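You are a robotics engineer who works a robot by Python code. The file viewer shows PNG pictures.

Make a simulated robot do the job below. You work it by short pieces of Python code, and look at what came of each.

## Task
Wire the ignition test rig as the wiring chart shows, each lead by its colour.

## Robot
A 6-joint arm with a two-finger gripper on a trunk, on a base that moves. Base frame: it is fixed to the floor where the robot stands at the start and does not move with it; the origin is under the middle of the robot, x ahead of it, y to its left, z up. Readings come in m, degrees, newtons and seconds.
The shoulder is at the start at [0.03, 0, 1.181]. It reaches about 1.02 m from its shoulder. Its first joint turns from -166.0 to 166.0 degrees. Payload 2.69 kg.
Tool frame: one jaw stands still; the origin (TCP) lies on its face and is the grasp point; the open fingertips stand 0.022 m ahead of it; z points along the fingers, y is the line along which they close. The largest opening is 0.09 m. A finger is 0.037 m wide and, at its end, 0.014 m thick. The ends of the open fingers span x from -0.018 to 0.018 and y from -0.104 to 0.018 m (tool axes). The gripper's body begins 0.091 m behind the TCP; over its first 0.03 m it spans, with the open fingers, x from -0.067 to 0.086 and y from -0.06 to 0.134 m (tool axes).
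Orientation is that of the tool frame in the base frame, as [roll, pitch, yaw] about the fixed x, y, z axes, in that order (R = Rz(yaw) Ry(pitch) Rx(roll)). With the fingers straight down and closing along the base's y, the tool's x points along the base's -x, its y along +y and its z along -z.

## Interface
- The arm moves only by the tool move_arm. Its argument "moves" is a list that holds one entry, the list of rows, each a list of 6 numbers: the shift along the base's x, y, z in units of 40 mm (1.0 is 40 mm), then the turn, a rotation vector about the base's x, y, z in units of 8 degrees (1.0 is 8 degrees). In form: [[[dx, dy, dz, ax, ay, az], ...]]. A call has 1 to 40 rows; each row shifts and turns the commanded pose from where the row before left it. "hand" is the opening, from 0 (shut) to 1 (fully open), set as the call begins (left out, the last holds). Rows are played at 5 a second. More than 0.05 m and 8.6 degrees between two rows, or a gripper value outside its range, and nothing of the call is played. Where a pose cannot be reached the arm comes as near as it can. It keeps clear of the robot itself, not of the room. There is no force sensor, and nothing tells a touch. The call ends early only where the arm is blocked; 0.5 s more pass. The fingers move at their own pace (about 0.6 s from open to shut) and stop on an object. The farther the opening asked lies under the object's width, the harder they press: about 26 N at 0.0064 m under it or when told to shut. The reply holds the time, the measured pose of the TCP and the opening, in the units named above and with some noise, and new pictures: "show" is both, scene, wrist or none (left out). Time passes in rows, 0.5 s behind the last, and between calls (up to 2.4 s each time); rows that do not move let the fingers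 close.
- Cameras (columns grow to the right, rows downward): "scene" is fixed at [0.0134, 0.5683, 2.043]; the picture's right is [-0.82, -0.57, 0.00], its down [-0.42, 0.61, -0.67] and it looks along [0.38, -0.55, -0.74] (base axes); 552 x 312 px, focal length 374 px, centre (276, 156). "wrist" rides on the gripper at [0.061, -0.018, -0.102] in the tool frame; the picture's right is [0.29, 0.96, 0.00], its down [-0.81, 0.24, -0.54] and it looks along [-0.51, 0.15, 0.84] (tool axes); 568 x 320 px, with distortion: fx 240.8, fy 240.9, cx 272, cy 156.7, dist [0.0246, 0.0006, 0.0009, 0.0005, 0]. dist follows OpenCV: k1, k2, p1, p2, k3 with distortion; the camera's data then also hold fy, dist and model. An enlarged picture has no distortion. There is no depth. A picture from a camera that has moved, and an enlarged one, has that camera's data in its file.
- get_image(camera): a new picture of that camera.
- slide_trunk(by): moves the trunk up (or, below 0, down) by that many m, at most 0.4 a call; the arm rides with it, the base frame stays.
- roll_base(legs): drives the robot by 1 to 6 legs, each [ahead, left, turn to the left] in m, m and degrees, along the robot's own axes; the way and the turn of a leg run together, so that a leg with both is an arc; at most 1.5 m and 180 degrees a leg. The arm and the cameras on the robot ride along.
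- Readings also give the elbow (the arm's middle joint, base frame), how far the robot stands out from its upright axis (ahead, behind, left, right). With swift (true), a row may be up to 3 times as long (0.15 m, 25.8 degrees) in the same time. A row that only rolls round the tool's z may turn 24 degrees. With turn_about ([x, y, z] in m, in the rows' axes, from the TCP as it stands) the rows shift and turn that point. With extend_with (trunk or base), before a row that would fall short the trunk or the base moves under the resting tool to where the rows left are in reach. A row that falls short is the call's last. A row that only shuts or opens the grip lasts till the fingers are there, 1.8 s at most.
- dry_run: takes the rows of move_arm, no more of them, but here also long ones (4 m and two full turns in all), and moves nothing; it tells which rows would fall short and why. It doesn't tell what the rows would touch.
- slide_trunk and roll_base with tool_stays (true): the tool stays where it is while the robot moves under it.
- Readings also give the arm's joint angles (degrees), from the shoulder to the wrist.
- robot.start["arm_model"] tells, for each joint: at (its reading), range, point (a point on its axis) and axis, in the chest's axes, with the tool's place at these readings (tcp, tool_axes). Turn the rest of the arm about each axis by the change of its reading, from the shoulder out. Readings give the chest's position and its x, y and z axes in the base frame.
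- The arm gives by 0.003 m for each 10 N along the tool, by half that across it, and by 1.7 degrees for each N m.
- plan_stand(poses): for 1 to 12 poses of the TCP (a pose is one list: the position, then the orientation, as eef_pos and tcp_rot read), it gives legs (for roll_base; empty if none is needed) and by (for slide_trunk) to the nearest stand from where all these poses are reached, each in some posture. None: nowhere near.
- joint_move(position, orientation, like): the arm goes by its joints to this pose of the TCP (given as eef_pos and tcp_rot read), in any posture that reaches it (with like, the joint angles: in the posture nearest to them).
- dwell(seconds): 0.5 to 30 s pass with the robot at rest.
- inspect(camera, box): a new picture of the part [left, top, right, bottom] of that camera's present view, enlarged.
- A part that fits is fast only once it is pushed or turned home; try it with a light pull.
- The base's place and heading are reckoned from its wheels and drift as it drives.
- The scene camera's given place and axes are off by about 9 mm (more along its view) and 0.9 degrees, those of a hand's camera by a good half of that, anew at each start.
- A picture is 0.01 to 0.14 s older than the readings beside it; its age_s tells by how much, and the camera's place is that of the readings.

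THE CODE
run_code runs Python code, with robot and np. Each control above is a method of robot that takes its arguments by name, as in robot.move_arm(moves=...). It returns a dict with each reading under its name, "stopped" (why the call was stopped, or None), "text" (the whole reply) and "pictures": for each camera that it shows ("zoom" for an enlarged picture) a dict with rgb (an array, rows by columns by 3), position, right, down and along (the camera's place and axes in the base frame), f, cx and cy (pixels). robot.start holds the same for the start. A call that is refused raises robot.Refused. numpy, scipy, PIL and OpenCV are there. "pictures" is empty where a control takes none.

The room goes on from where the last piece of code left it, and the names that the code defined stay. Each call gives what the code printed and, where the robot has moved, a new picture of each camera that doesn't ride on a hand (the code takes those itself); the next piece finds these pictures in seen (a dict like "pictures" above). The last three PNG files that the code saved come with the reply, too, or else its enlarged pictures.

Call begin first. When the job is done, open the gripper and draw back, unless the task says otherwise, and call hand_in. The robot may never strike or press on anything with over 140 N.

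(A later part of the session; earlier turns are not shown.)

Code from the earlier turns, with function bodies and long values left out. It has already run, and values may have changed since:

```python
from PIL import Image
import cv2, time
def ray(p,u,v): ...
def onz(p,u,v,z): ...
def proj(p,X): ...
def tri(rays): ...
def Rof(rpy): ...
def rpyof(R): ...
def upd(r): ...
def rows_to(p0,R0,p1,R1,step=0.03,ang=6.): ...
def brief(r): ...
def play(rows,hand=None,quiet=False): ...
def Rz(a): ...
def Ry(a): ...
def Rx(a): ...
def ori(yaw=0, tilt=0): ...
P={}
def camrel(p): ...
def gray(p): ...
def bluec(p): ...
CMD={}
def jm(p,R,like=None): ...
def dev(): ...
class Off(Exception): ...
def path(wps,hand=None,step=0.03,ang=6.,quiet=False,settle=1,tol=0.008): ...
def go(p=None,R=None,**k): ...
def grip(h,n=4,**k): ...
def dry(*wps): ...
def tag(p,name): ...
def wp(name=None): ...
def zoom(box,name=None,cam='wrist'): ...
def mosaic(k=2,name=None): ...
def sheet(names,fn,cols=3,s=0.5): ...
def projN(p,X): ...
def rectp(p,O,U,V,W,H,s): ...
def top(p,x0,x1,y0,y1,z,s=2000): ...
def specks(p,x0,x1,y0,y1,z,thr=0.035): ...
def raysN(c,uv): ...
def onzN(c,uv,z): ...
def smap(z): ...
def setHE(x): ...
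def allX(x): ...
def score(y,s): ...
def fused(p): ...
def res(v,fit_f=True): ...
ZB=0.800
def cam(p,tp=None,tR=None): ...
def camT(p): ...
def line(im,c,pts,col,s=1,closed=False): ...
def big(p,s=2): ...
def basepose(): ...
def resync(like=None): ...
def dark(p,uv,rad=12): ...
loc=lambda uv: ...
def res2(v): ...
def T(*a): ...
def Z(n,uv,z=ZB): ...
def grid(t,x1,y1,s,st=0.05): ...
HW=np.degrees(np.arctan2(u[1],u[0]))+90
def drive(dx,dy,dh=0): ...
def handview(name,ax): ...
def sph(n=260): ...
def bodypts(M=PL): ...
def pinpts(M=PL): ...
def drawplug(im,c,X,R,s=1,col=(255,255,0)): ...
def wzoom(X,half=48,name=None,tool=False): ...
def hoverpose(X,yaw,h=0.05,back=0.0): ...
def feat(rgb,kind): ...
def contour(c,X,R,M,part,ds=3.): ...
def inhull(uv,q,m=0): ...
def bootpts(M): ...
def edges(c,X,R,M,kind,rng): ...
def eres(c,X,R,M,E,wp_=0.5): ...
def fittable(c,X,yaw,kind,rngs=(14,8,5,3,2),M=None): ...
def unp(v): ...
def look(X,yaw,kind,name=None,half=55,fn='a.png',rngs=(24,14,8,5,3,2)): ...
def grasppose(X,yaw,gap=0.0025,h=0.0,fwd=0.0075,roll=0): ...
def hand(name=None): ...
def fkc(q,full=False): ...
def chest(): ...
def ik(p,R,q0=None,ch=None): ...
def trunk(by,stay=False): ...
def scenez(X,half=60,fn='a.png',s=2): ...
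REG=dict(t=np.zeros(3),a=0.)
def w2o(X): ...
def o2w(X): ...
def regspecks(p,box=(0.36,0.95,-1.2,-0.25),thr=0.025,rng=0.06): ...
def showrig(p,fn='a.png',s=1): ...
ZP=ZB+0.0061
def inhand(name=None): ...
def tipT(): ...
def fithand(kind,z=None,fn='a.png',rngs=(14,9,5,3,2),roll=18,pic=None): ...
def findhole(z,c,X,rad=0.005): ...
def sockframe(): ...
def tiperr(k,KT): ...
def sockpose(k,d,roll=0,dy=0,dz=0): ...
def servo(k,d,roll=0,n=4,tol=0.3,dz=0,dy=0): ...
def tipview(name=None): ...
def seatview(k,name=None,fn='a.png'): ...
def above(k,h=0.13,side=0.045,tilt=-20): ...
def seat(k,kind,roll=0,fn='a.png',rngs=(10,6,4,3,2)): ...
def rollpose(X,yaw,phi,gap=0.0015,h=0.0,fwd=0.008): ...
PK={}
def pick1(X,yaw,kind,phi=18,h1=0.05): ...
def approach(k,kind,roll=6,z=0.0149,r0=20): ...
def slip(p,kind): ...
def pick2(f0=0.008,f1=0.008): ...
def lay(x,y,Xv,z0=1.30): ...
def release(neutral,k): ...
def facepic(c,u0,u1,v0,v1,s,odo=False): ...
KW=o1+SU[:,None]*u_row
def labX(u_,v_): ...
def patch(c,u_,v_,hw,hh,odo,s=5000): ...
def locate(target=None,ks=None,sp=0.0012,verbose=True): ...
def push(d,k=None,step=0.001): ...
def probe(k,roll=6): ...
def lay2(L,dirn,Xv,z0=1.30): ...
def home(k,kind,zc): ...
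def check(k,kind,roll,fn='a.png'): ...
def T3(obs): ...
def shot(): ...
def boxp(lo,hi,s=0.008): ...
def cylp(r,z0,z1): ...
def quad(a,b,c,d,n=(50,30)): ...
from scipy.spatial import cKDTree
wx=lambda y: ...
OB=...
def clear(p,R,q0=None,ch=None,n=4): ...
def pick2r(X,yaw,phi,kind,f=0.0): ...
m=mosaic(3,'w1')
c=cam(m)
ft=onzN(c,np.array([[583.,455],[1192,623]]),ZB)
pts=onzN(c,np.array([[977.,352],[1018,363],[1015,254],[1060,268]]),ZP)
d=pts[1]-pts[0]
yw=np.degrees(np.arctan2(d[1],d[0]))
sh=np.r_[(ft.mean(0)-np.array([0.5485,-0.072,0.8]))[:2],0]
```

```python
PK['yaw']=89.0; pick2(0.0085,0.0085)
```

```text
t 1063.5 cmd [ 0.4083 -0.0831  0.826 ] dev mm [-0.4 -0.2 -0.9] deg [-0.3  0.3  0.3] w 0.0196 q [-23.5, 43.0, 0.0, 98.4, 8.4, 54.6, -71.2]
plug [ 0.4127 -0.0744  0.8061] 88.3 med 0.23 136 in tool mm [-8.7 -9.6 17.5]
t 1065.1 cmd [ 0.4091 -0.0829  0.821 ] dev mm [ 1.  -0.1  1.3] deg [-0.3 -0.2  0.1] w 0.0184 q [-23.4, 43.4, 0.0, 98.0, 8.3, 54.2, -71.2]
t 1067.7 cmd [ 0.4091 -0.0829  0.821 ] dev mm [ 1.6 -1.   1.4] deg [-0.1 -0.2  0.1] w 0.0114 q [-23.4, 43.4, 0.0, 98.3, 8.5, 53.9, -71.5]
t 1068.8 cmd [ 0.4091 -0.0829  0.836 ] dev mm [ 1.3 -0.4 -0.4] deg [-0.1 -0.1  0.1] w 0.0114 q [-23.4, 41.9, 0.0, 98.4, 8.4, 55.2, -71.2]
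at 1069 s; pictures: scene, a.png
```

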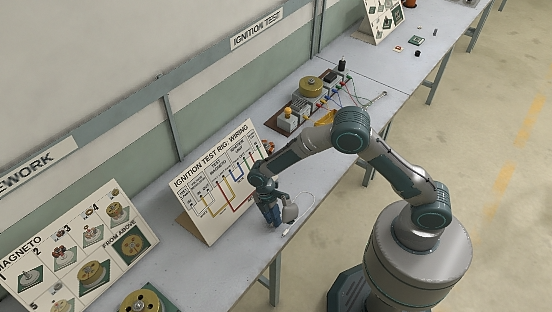

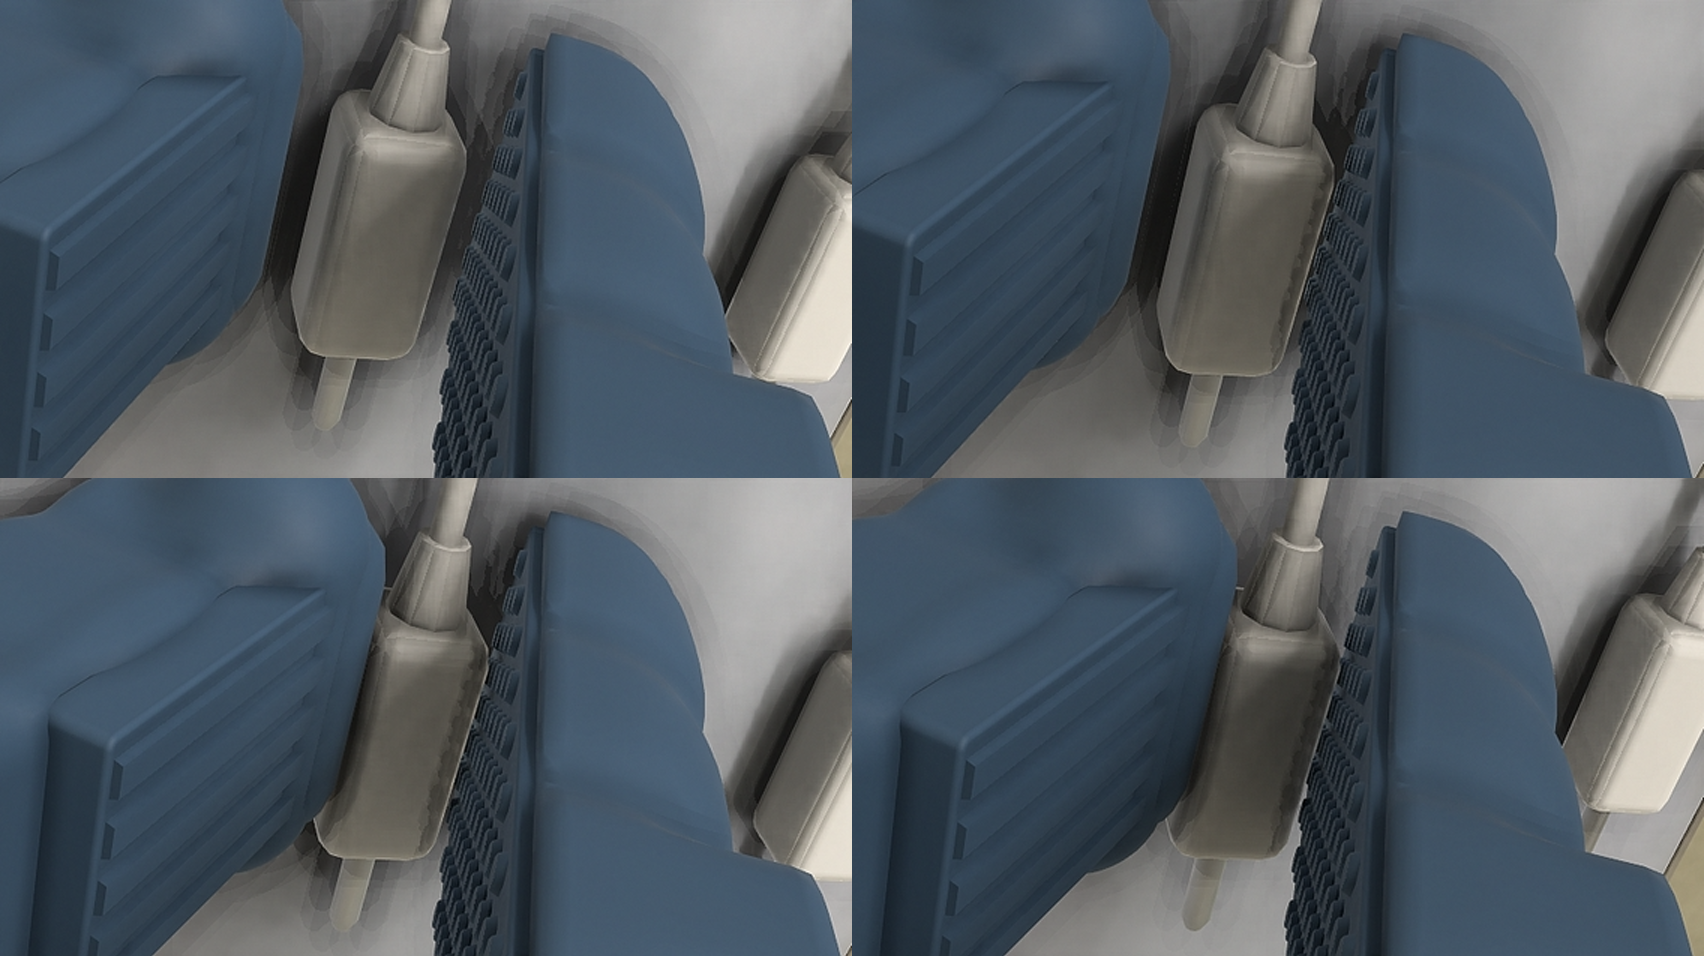

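```python
fs=[]; Xv=np.array([0.40,-0.14,0.95])
go([0.42,-0.11,0.95],ori(80,0),step=0.01,ang=3,settle=0,quiet=True)
go([0.44,-0.13,1.15],ori(45,0),step=0.01,ang=3,settle=2,quiet=True); fs.append(scenez(Xv,90,None)['rgb'])
trunk(0.2,stay=True)
go([0.44,-0.13,1.34],ori(10,0),step=0.007,ang=3,settle=6); fs.append(scenez(Xv+[0,0,0.1],110,None)['rgb'])
Image.fromarray(cv2.resize(np.vstack(fs),None,fx=1.7,fy=1.7,interpolation=cv2.INTER_CUBIC)).save('a.png')
```

```text
trunk [-0.322, 0.218] dev [ 0.8 -0.9 -1.9]
t 1087.1 cmd [ 0.44 -0.13  1.34] dev mm [-0.8 -2.6 -0.7] deg [-0.   0.1 -0. ] w 0.0114 q [-20.2, 14.9, 0.0, 89.4, 0.0, 75.6, 10.4]
at 1088 s; pictures: scene, a.png
```

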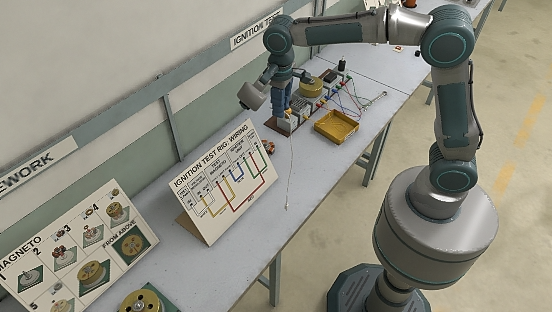

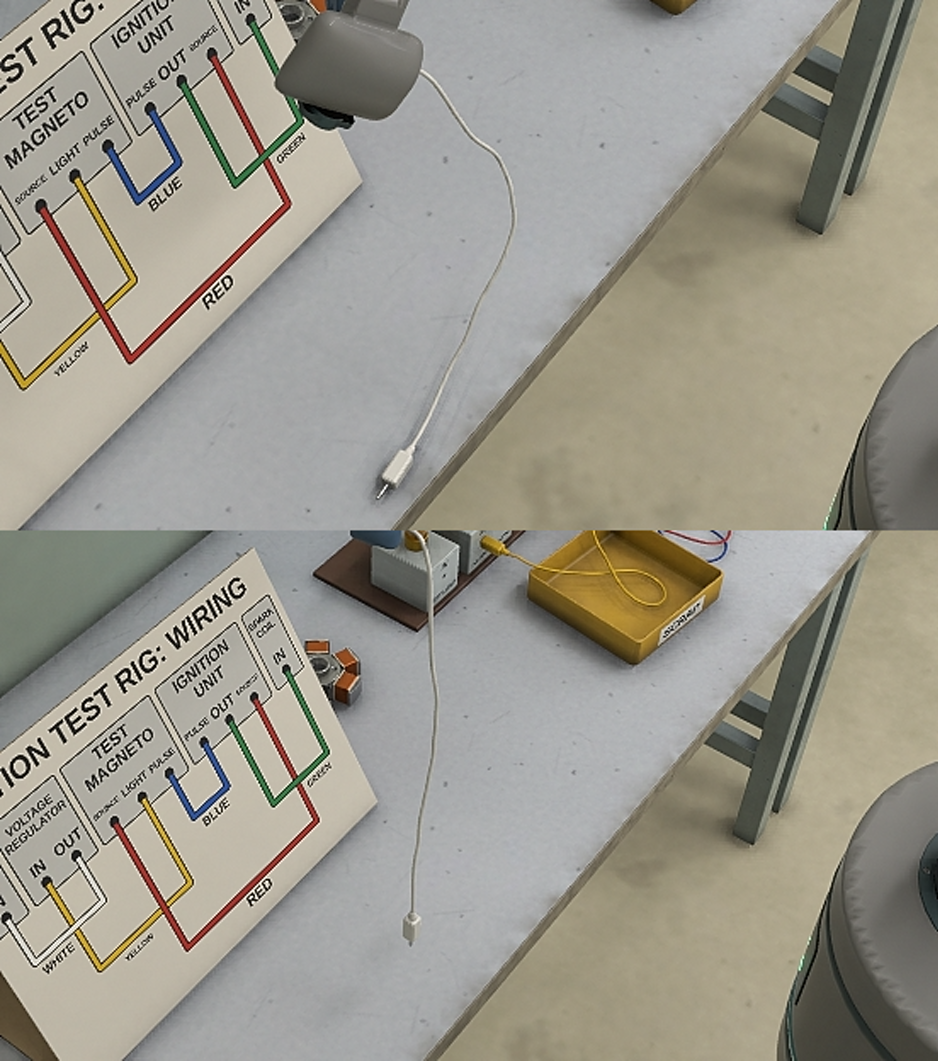

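```python
go([0.46,-0.16,1.35],ori(0,0),step=0.005,ang=3,settle=0,quiet=True)
drive(0.0,-0.29)
go([0.54,-0.50,1.35],ori(0,-12),step=0.006,ang=2,settle=10)
m=mosaic(3,'w2'); regspecks(m,thr=0.02); print(REG['t'],REG['a']); showrig(m,'a.png')
REG['t'][2]=0; HD=HW+REG['a']
go([0.57,-0.46,1.35],ori(0,0),step=0.005,ang=2,settle=10)
m=mosaic(3,'w3'); Image.fromarray(m['rgb']).save('b.png')
```

```text
[-0.0775, -0.5983, 0.3] None [0.4601, -0.4455, 1.3489] [-179.8, -0.1, 179.9]
t 1094.1 p [0.4595, -0.445, 1.3489] rpy [-179.9, -0.1, 179.9] w 0.0114 q [-16.7, 16.2, 0.0, 86.3, -0.1, 77.6, 17.0] stop None
t 1099.7 cmd [ 0.54 -0.5   1.35] dev mm [0.6 0.3 0.8] deg [ 0.1  0.1 -0.1] w 0.0114 q [-8.5, 34.4, 0.0, 58.4, 2.0, 98.9, 9.0]
specks 86 matched 17 score 16.6 [-0.0049 -0.0027  1.5275] rms 0.2
[-0.0049 -0.0027  0.    ] 1.527522931798234
t 1105.4 cmd [ 0.57 -0.46  1.35] dev mm [1.2 1.  0.8] deg [ 0.1 -0.  -0. ] w 0.0114 q [-12.4, 32.3, 0.0, 61.0, 0.1, 86.4, 12.8]
at 1107 s; pictures: scene, a.png, b.png
```

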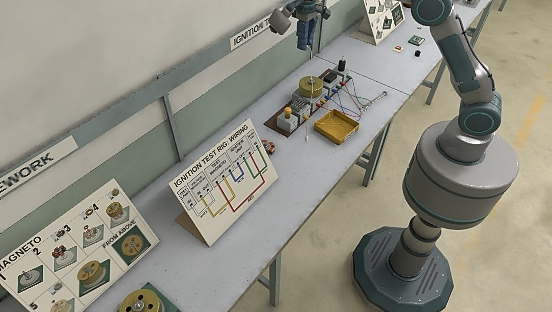

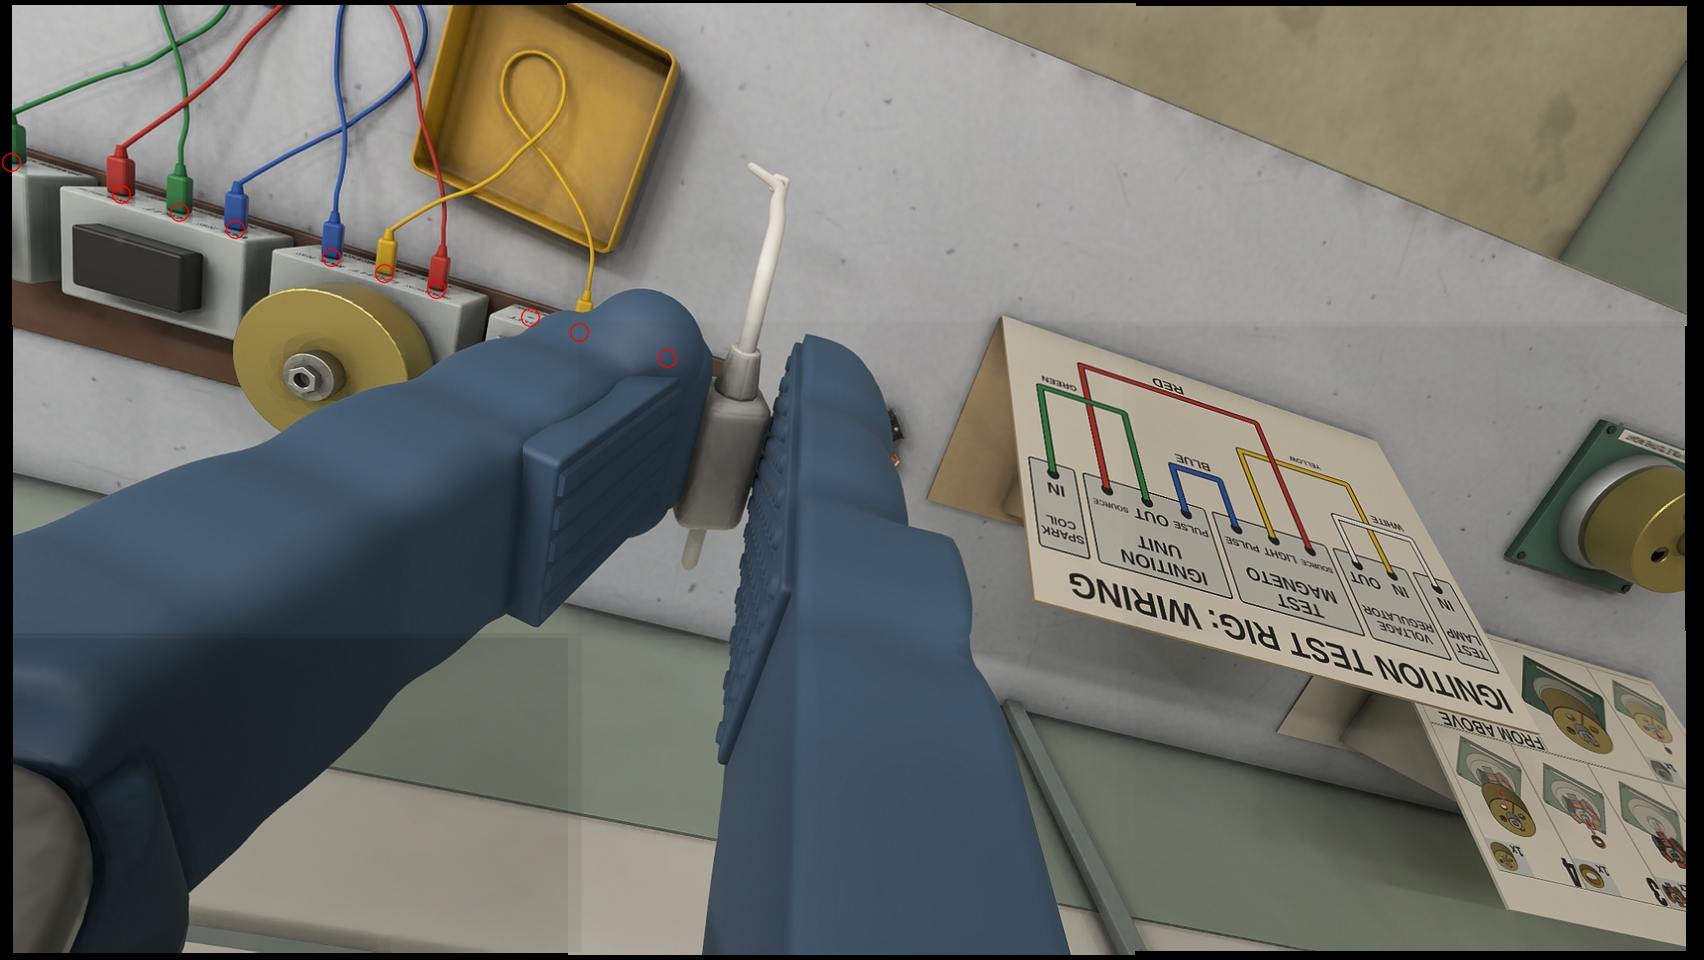

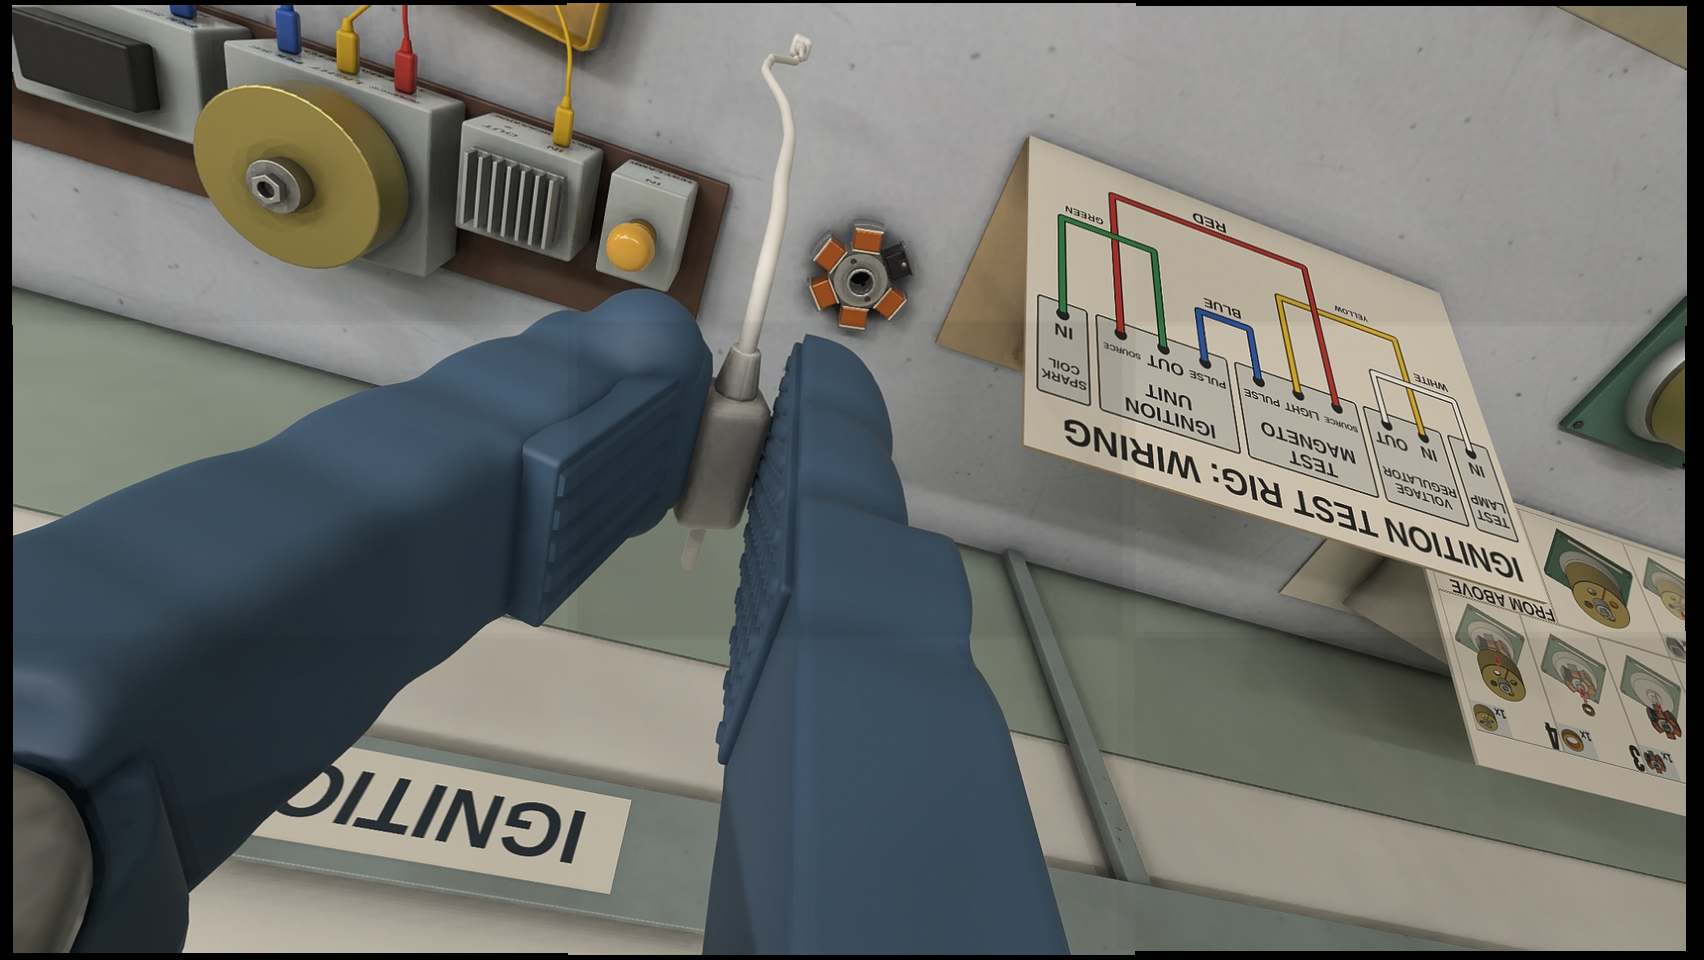

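```python
hp=onzN(cam(m),np.array([[800.,46]]),0.91)[0]; off=hp-CMD['p']; print(off)
d=np.array([np.cos(np.radians(-125)),np.sin(np.radians(-125)),0]); b=np.array([0.575-off[0],-0.425-off[1],1.30]); Xv=np.array([0.56,-0.46,0.84]); fs=[]
go(b,step=0.005,settle=8,quiet=True)
go(b+0.025*d-[0,0,0.02],step=0.003,settle=0,quiet=True)
go(b+0.06*d-[0,0,0.035],step=0.003,settle=2,quiet=True); fs.append(scenez(Xv,46,None)['rgb'])
go(b+0.11*d-[0,0,0.06],step=0.005,settle=2,quiet=True); fs.append(scenez(Xv,46,None)['rgb'])
Image.fromarray(cv2.resize(np.vstack(fs),None,fx=1.5,fy=1.5,interpolation=cv2.INTER_CUBIC)).save('a.png')
```

```text
[-0.0441 -0.0127 -0.44  ]
at 1122 s; pictures: scene, a.png
```

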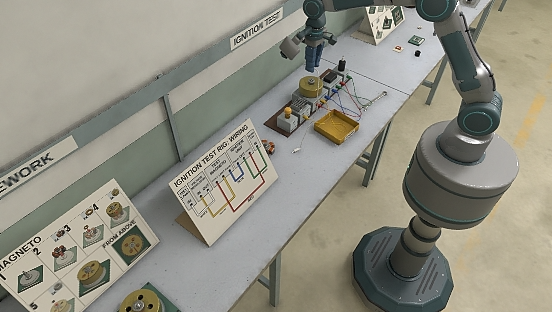

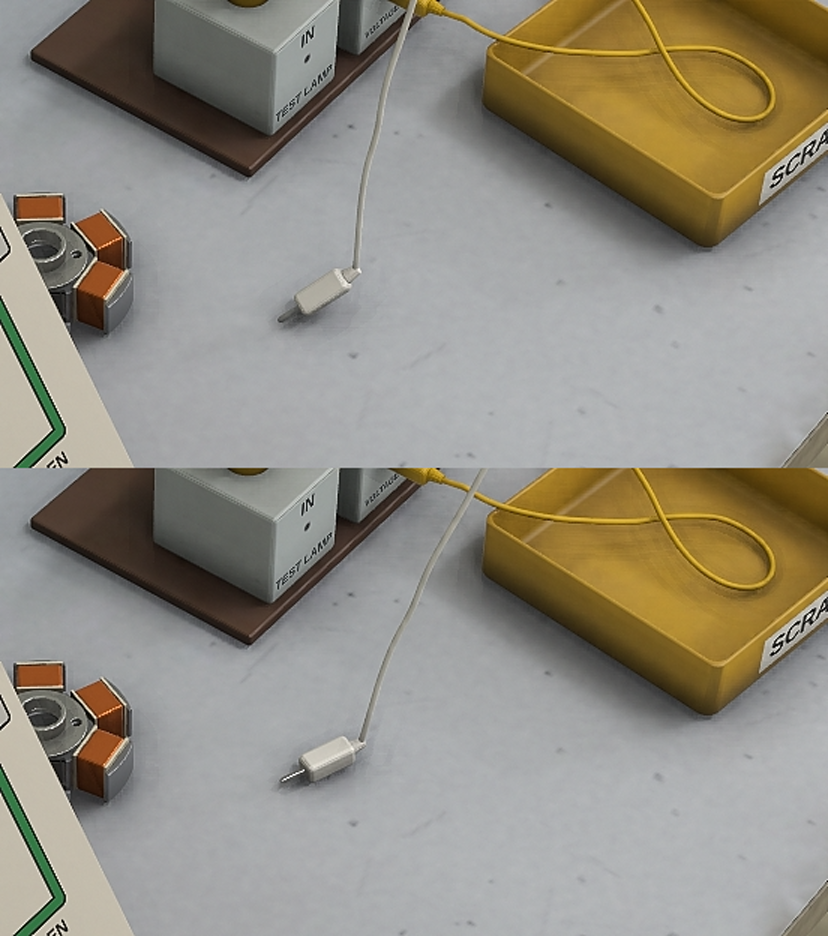

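```python
fs=[]; Xv=np.array([0.53,-0.46,0.84])
go([0.46,-0.52,1.225],step=0.004,settle=2,quiet=True); fs.append(scenez(Xv,46,None)['rgb'])
go([0.41,-0.53,1.195],step=0.004,settle=2,quiet=True); fs.append(scenez(Xv,46,None)['rgb'])
Image.fromarray(cv2.resize(np.vstack(fs),None,fx=1.5,fy=1.5,interpolation=cv2.INTER_CUBIC)).save('a.png')
m=mosaic(3,'w4'); t=top(cam(m),0.34,0.70,-0.80,-0.30,ZP,2000); Image.fromarray(grid(t,0.70,-0.30,2000,0.05)).save('b.png')
```

```text
at 1131 s; pictures: scene, a.png, b.png
```

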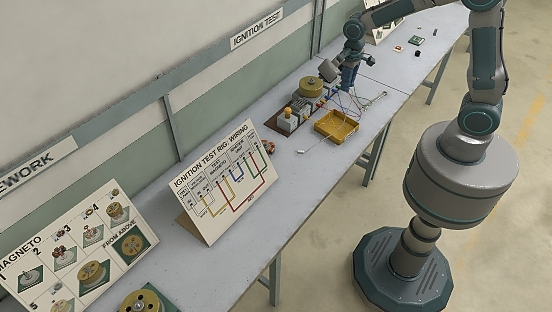

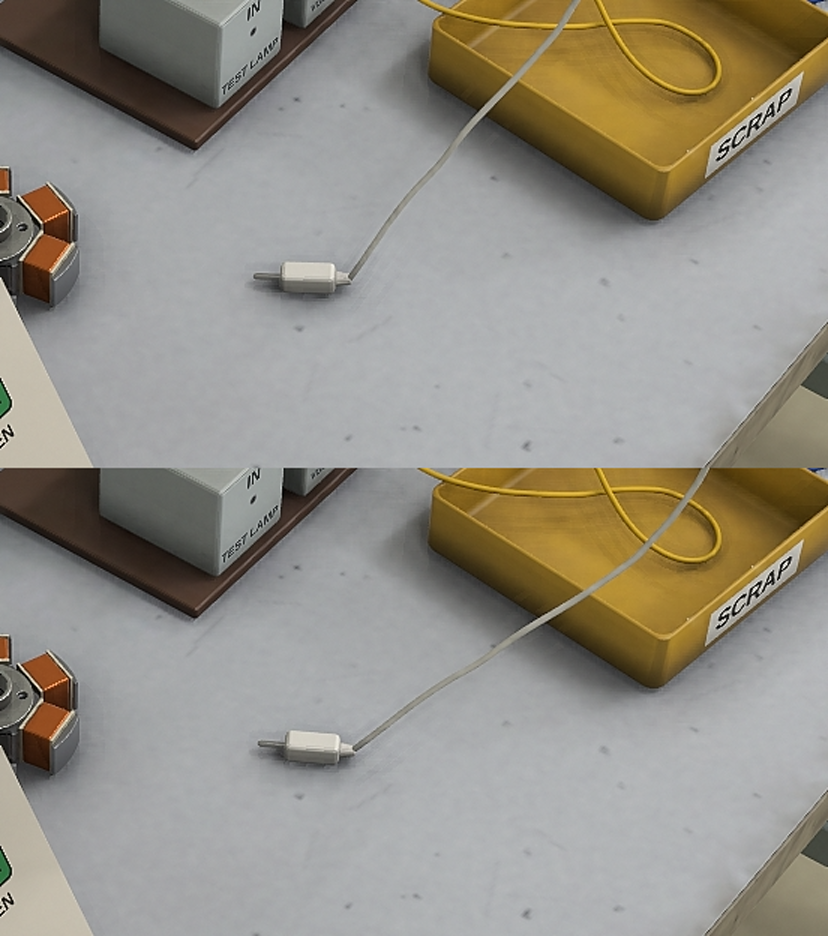

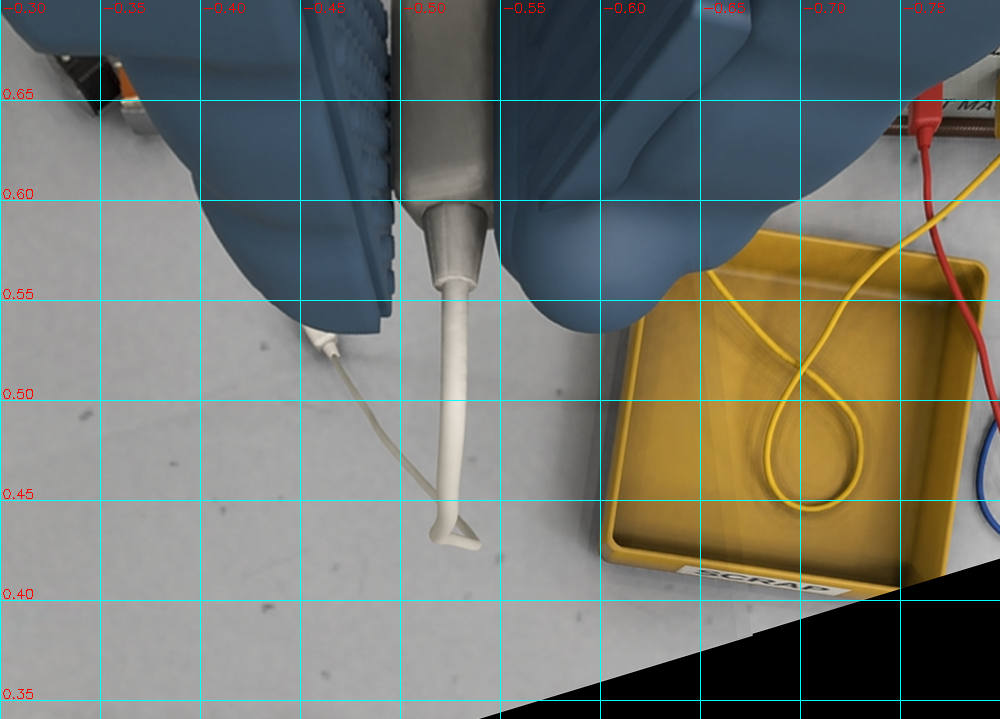

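```python
fs=[]
go([0.405,-0.53,1.10],step=0.006,settle=2,quiet=True)
trunk(-0.2,stay=True)
go([0.45,-0.59,1.02],step=0.006,settle=1,quiet=True); fs.append(scenez(Xv+[0,-0.03,0],60,None)['rgb'])
go([0.54,-0.655,0.95],ori(HD,0),step=0.006,settle=3); fs.append(scenez(Xv+[0,-0.05,0],60,None)['rgb'])
Image.fromarray(cv2.resize(np.vstack(fs),None,fx=1.5,fy=1.5,interpolation=cv2.INTER_CUBIC)).save('a.png')
locate(None,sp=0.004); showrig(P['loc'],'b.png')
```

```text
trunk [-0.121, 0.419] dev [ 2.4 -1.2  1.9]
t 1148.9 cmd [ 0.54  -0.655  0.95 ] dev mm [ 2.9 -2.1  1.2] deg [0.1 0.3 0.3] w 0.0114 q [5.9, 33.3, 0.0, 90.9, 0.0, 55.8, -4.2]
labels 4 hole False shift [-1.98  2.17 -1.91 -0.02] rms 0.22
at 1149 s; pictures: scene, a.png, b.png
```

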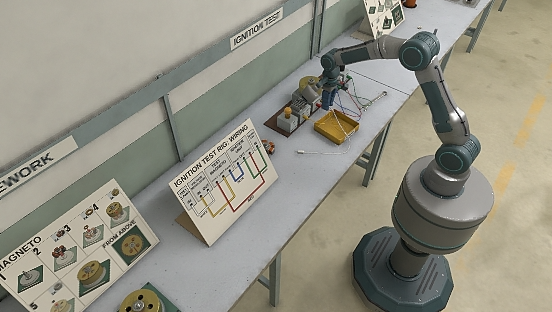

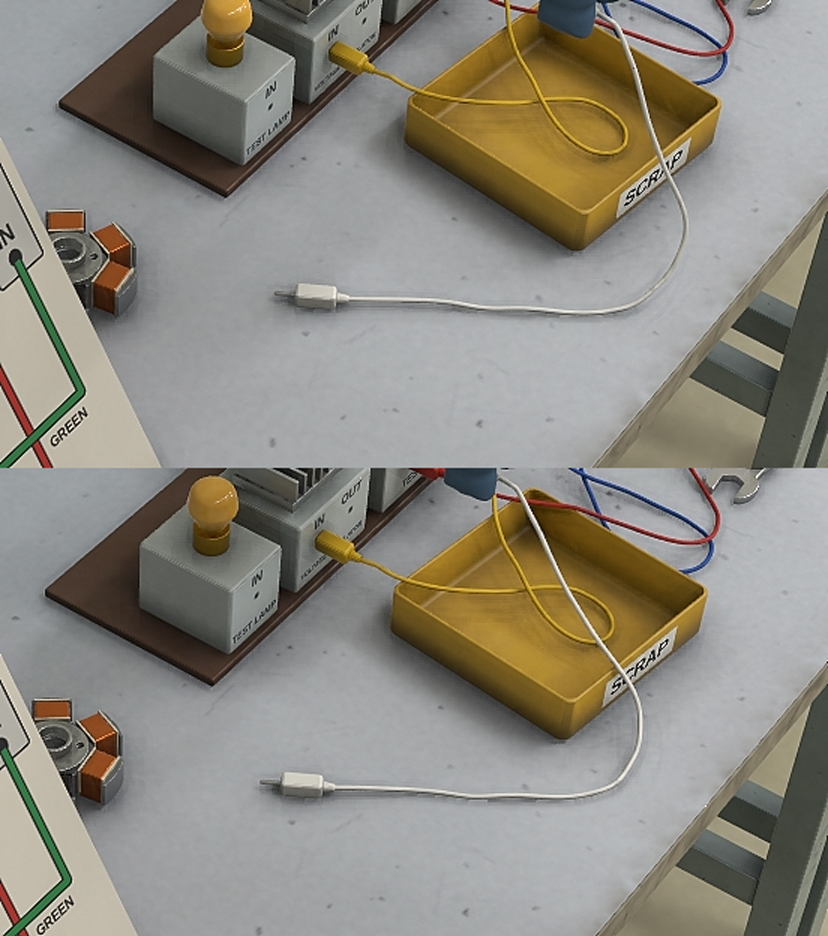

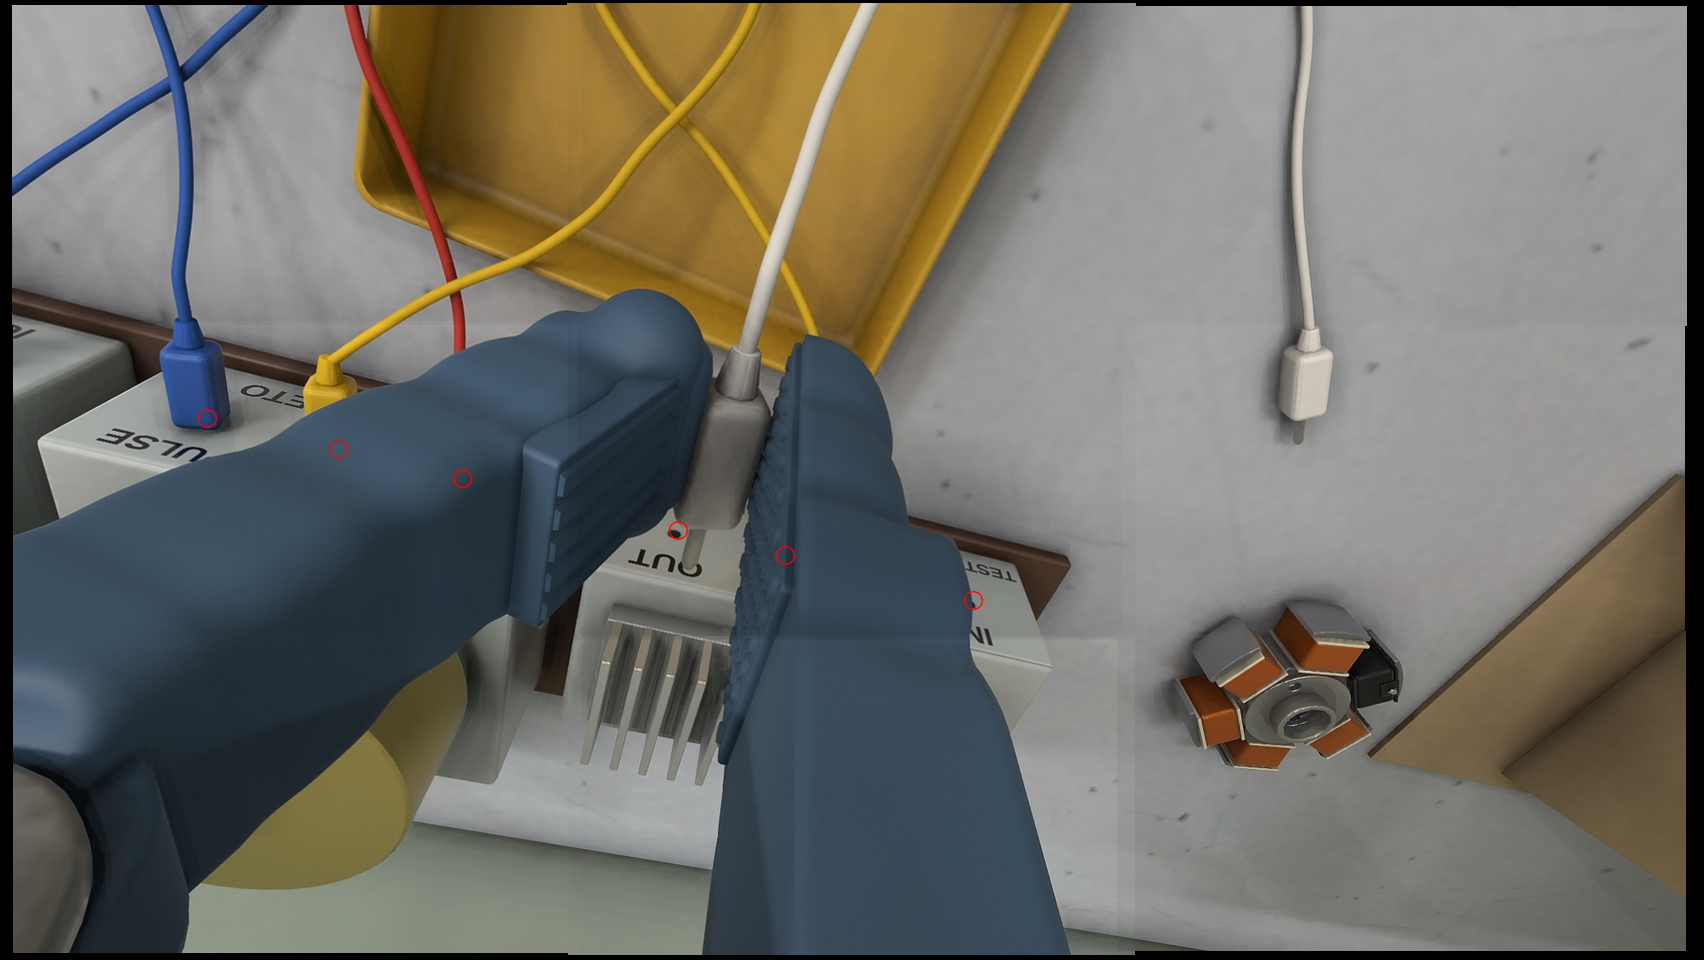

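```python
EXTRA=[1]
approach(3,'white',roll=7,z=0.0148,r0=16)
showrig(P['loc'],'b.png'); scenez(w2o(KW[2])+[-0.08,0.06,0.03],60,'c.png',2)
```

```text
t 1151.2 cmd [ 0.5762 -0.6623  0.8832] dev mm [ 1.4 -2.1  0.3] deg [-0.  -0.1  0.4] w 0.0114 q [8.9, 43.2, 0.0, 84.8, 8.7, 53.0, -12.6]
labels 6 hole True shift [-0.24  0.2   0.98 -0.04] rms 0.68
labels 7 hole True shift [0.   2.08 0.26 0.01] rms 0.76
in hand [-9.13 -7.39 -0.05  1.04] tip mm [-36.68  -7.37  14.8 ] med 0.38 [40, 88]
[-10.7281  -1.625    3.8375]
at 1153 s; pictures: scene, a.png, b.png, c.png
```

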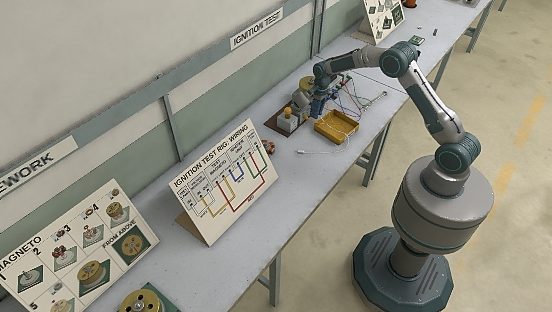

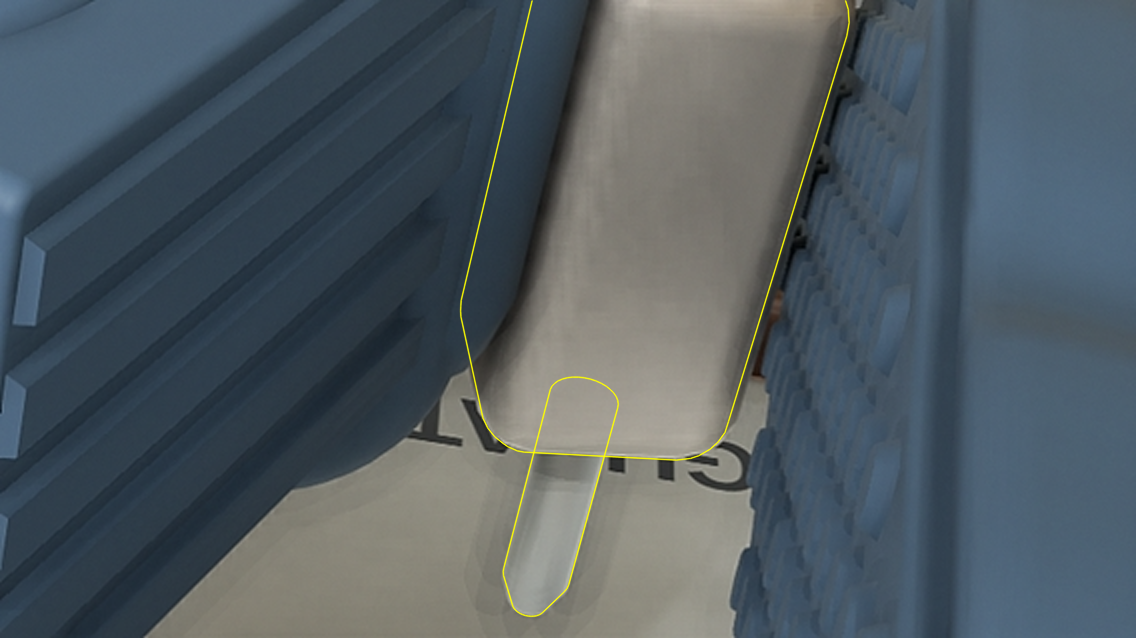

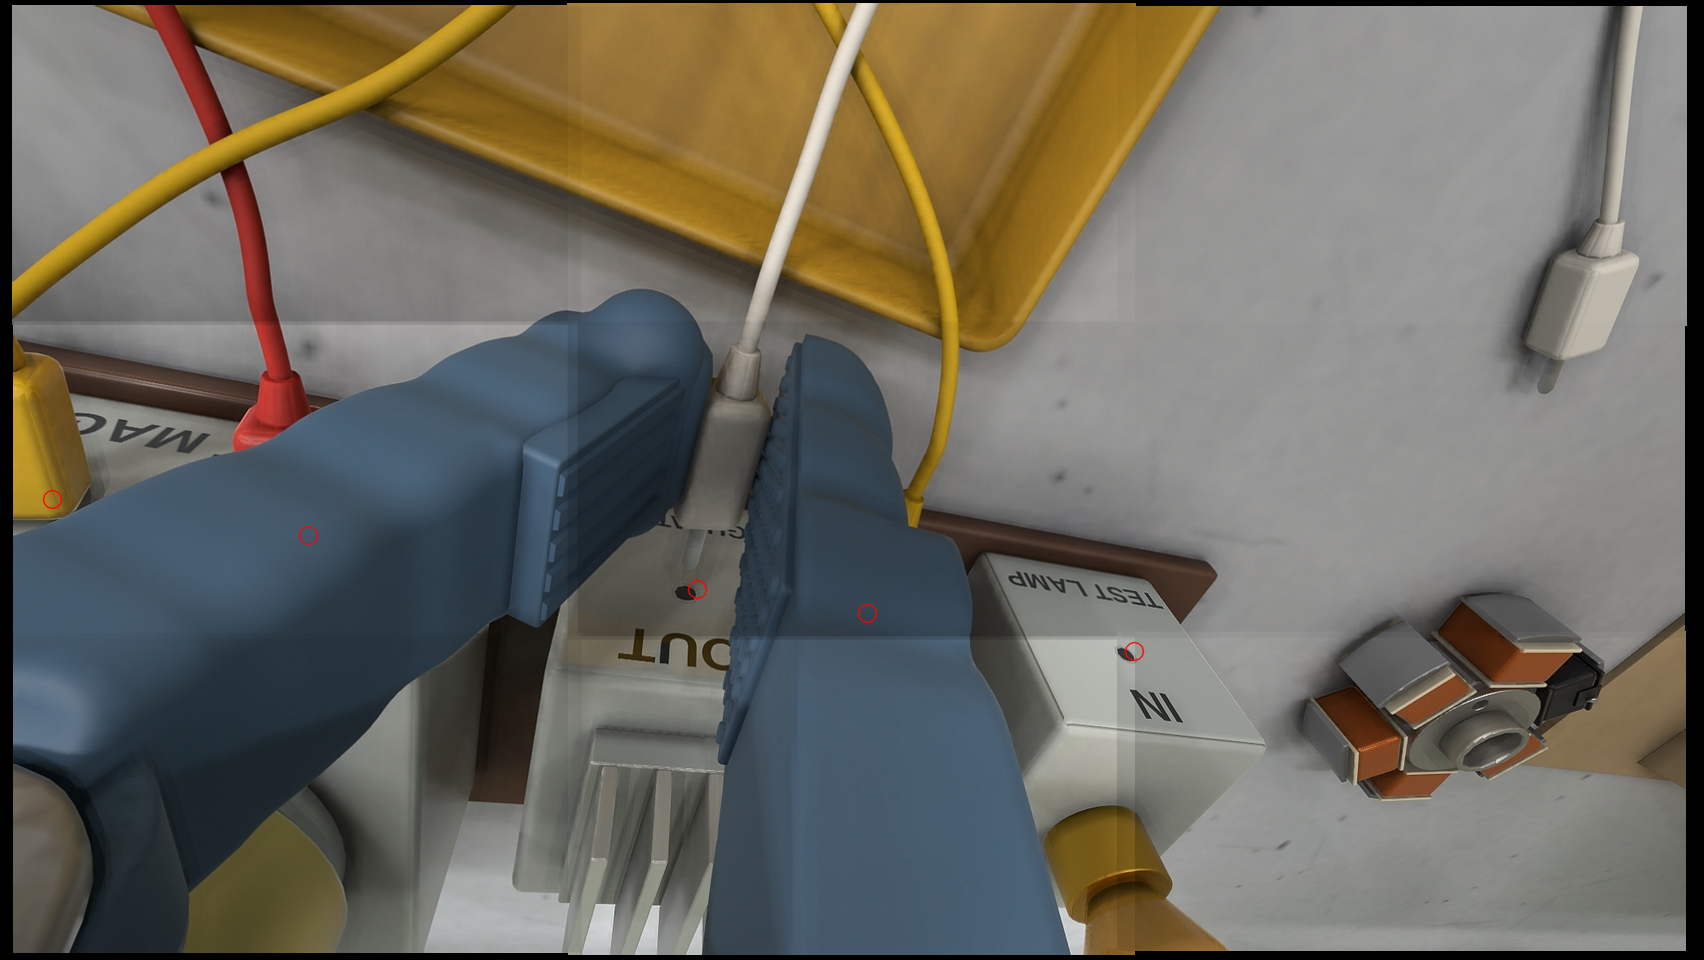

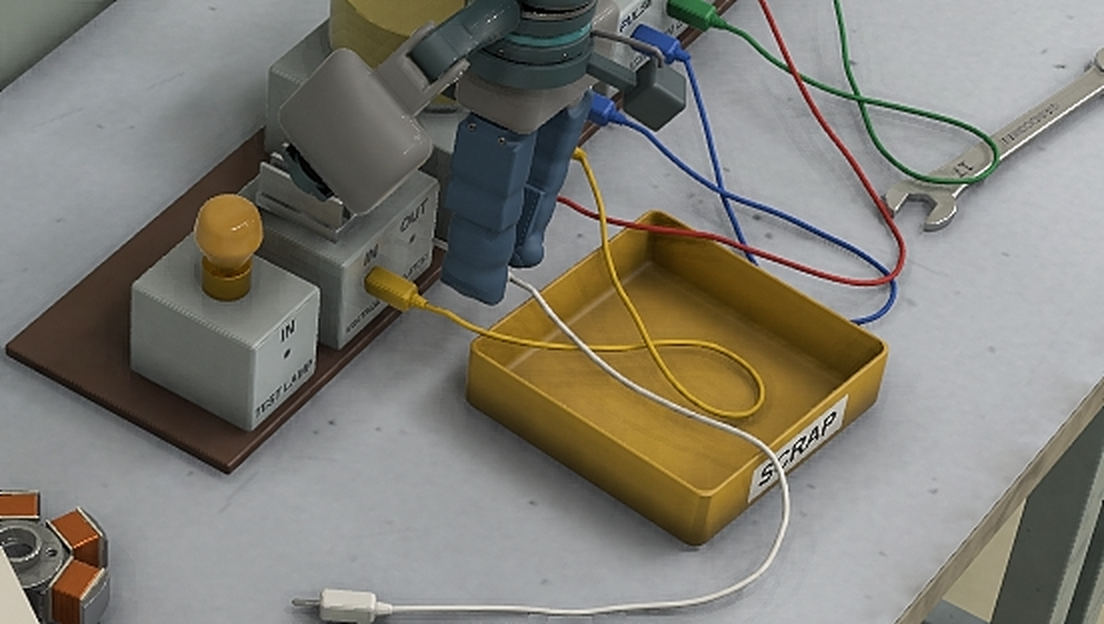

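```python
probe(3,roll=7)
```

```text
servo -0.005 err [-5.58  1.3   0.03]
 servo -0.005 err [-4.86  0.62  0.04]
 servo -0.002 err [-1.18  0.05 -0.15]
 push 0.002 tip [ 0.96  0.5  -0.19] lag [-0.31 -0.44  0.03] rot [-0.1  0.1  0.1] w 0.0114
 push 0.0015 tip [1.91 0.05 0.3 ] lag [ 0.18  0.   -0.46] rot [-0.1  0.1  0.1] w 0.0114
 push 0.0015 tip [ 3.42  0.15 -0.45] lag [ 0.26 -0.13  0.29] rot [-0.1  0.1  0. ] w 0.0114
at 1159 s; pictures: scene, a.png
```

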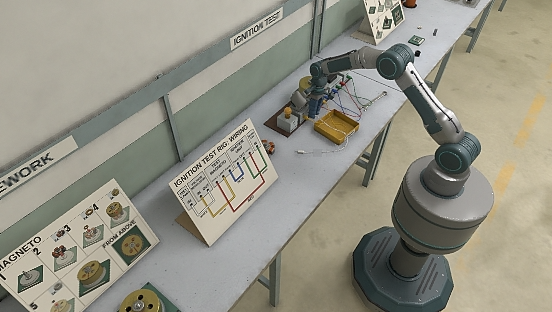

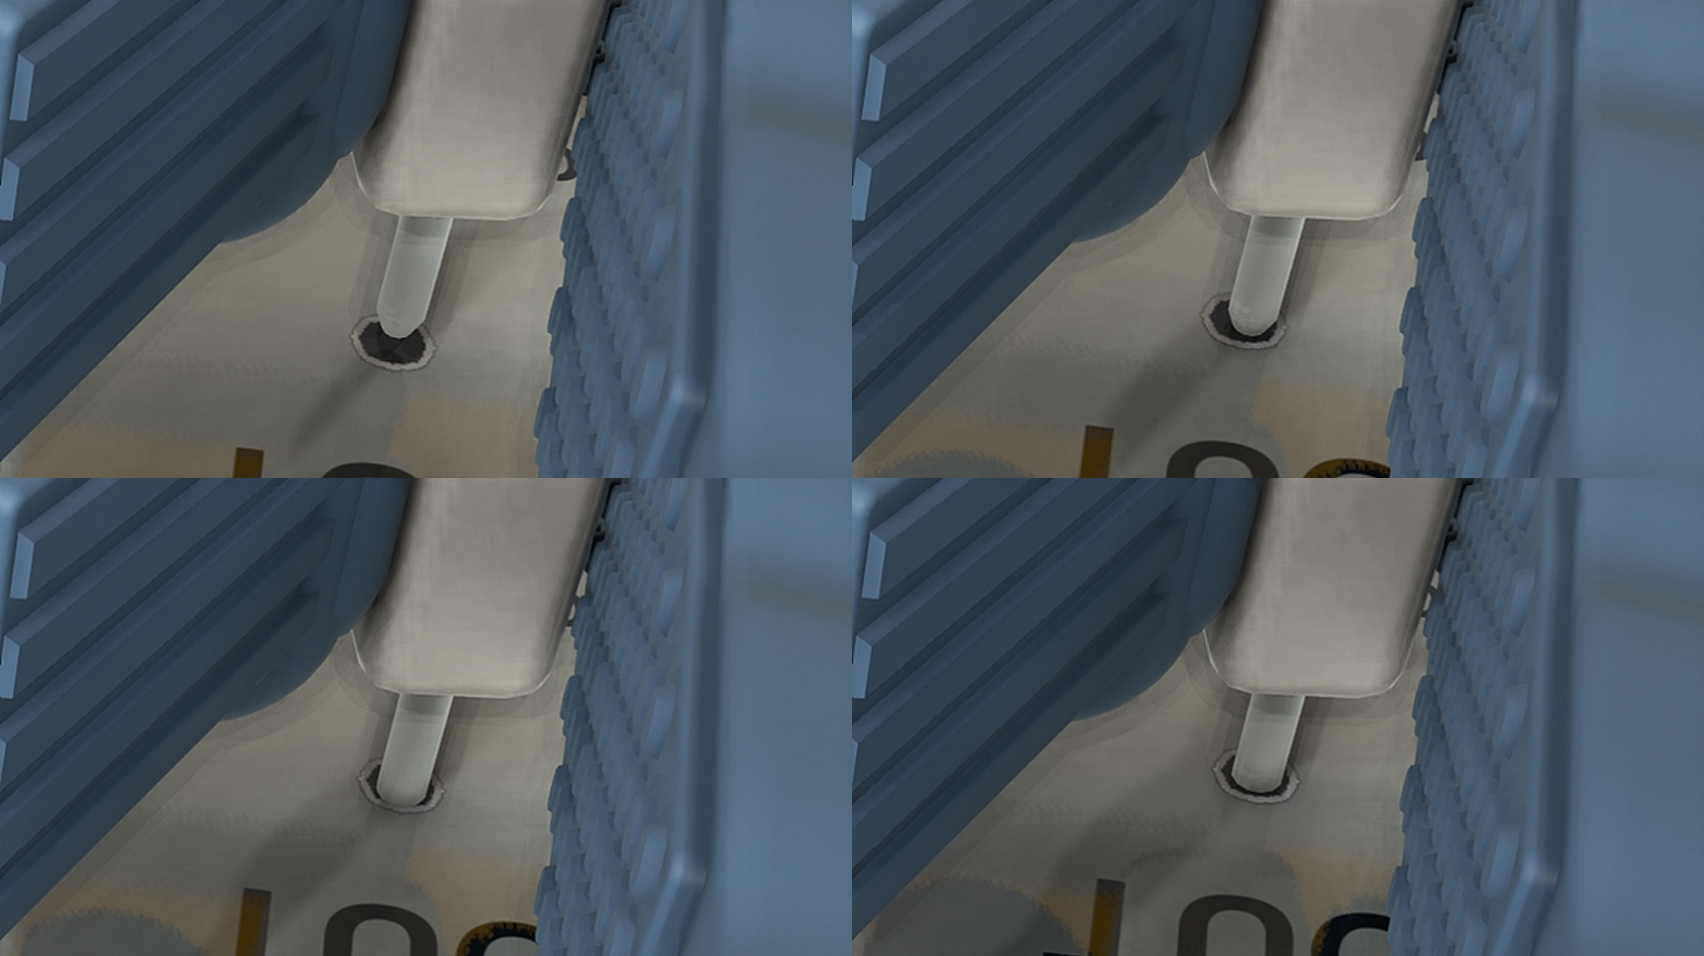

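```python
home(3,'white',0.0146)
```

```text
push 0.002 tip [ 4.38  0.1  -0.22] lag [ 1.03 -0.12  0.2 ] rot [-0.1  0.2  0. ] w 0.0114
   depth 4.38 slip -0.00 lag 1.03
 push 0.002 tip [ 7.23  0.14 -0.21] lag [ 0.21 -0.17  0.21] rot [-0.1  0.2  0. ] w 0.0114
   depth 7.22 slip 0.00 lag 0.21
 push 0.002 tip [ 7.65  0.05 -0.25] lag [ 1.75 -0.12  0.24] rot [ 0.   0.2 -0.1] w 0.0114
   depth 7.65 slip 0.00 lag 1.75
 push 0.002 tip [ 8.52  0.08 -0.23] lag [ 3.02 -0.03  0.16] rot [0.  0.3 0.2] w 0.0114
   depth 8.52 slip -0.00 lag 3.02
 push 0.002 tip [ 9.81  0.03 -0.24] lag [ 3.36 -0.12  0.1 ] rot [ 0.   0.5 -0.3] w 0.0114
   depth 9.80 slip 0.01 lag 3.36
 push 0.002 tip [13.05 -0.02 -0.26] lag [ 2.18 -0.04  0.11] rot [ 0.   0.5 -0.2] w 0.0114
   depth 12.98 slip 0.07 lag 2.18
 push 0.0012 tip [14.36  0.03 -0.2 ] lag [ 2.04 -0.12  0.06] rot [ 0.   0.5 -0.3] w 0.0114
   depth 14.29 slip 0.07 lag 2.04
 push 0.0012 tip [14.4   0.03 -0.2 ] lag [ 3.2  -0.08  0.1 ] rot [ 0.   0.4 -0.2] w 0.0114
   depth 14.34 slip 0.06 lag 3.20
 push 0.0012 tip [14.42  0.03 -0.25] lag [ 4.45 -0.09  0.11] rot [ 0.   0.5 -0.2] w 0.0114
   depth 14.36 slip 0.06 lag 4.45
 push 0.0012 tip [14.44  0.02 -0.26] lag [ 5.71 -0.14 -0.  ] rot [-0.1  0.8 -0.2] w 0.0114
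   depth 14.38 slip 0.06 lag 5.71
 push -0.0057 tip [14.45  0.08 -0.21] lag [ 0.06 -0.1   0.17] rot [-0.1  0.3  0. ] w 0.0114
 push -0.0022 tip [14.47  0.08 -0.32] lag [-2.29  0.    0.39] rot [0.1 0.1 0.1] w 0.0114
slip after pull 0.09
at 1170 s; pictures: scene, a.png
```

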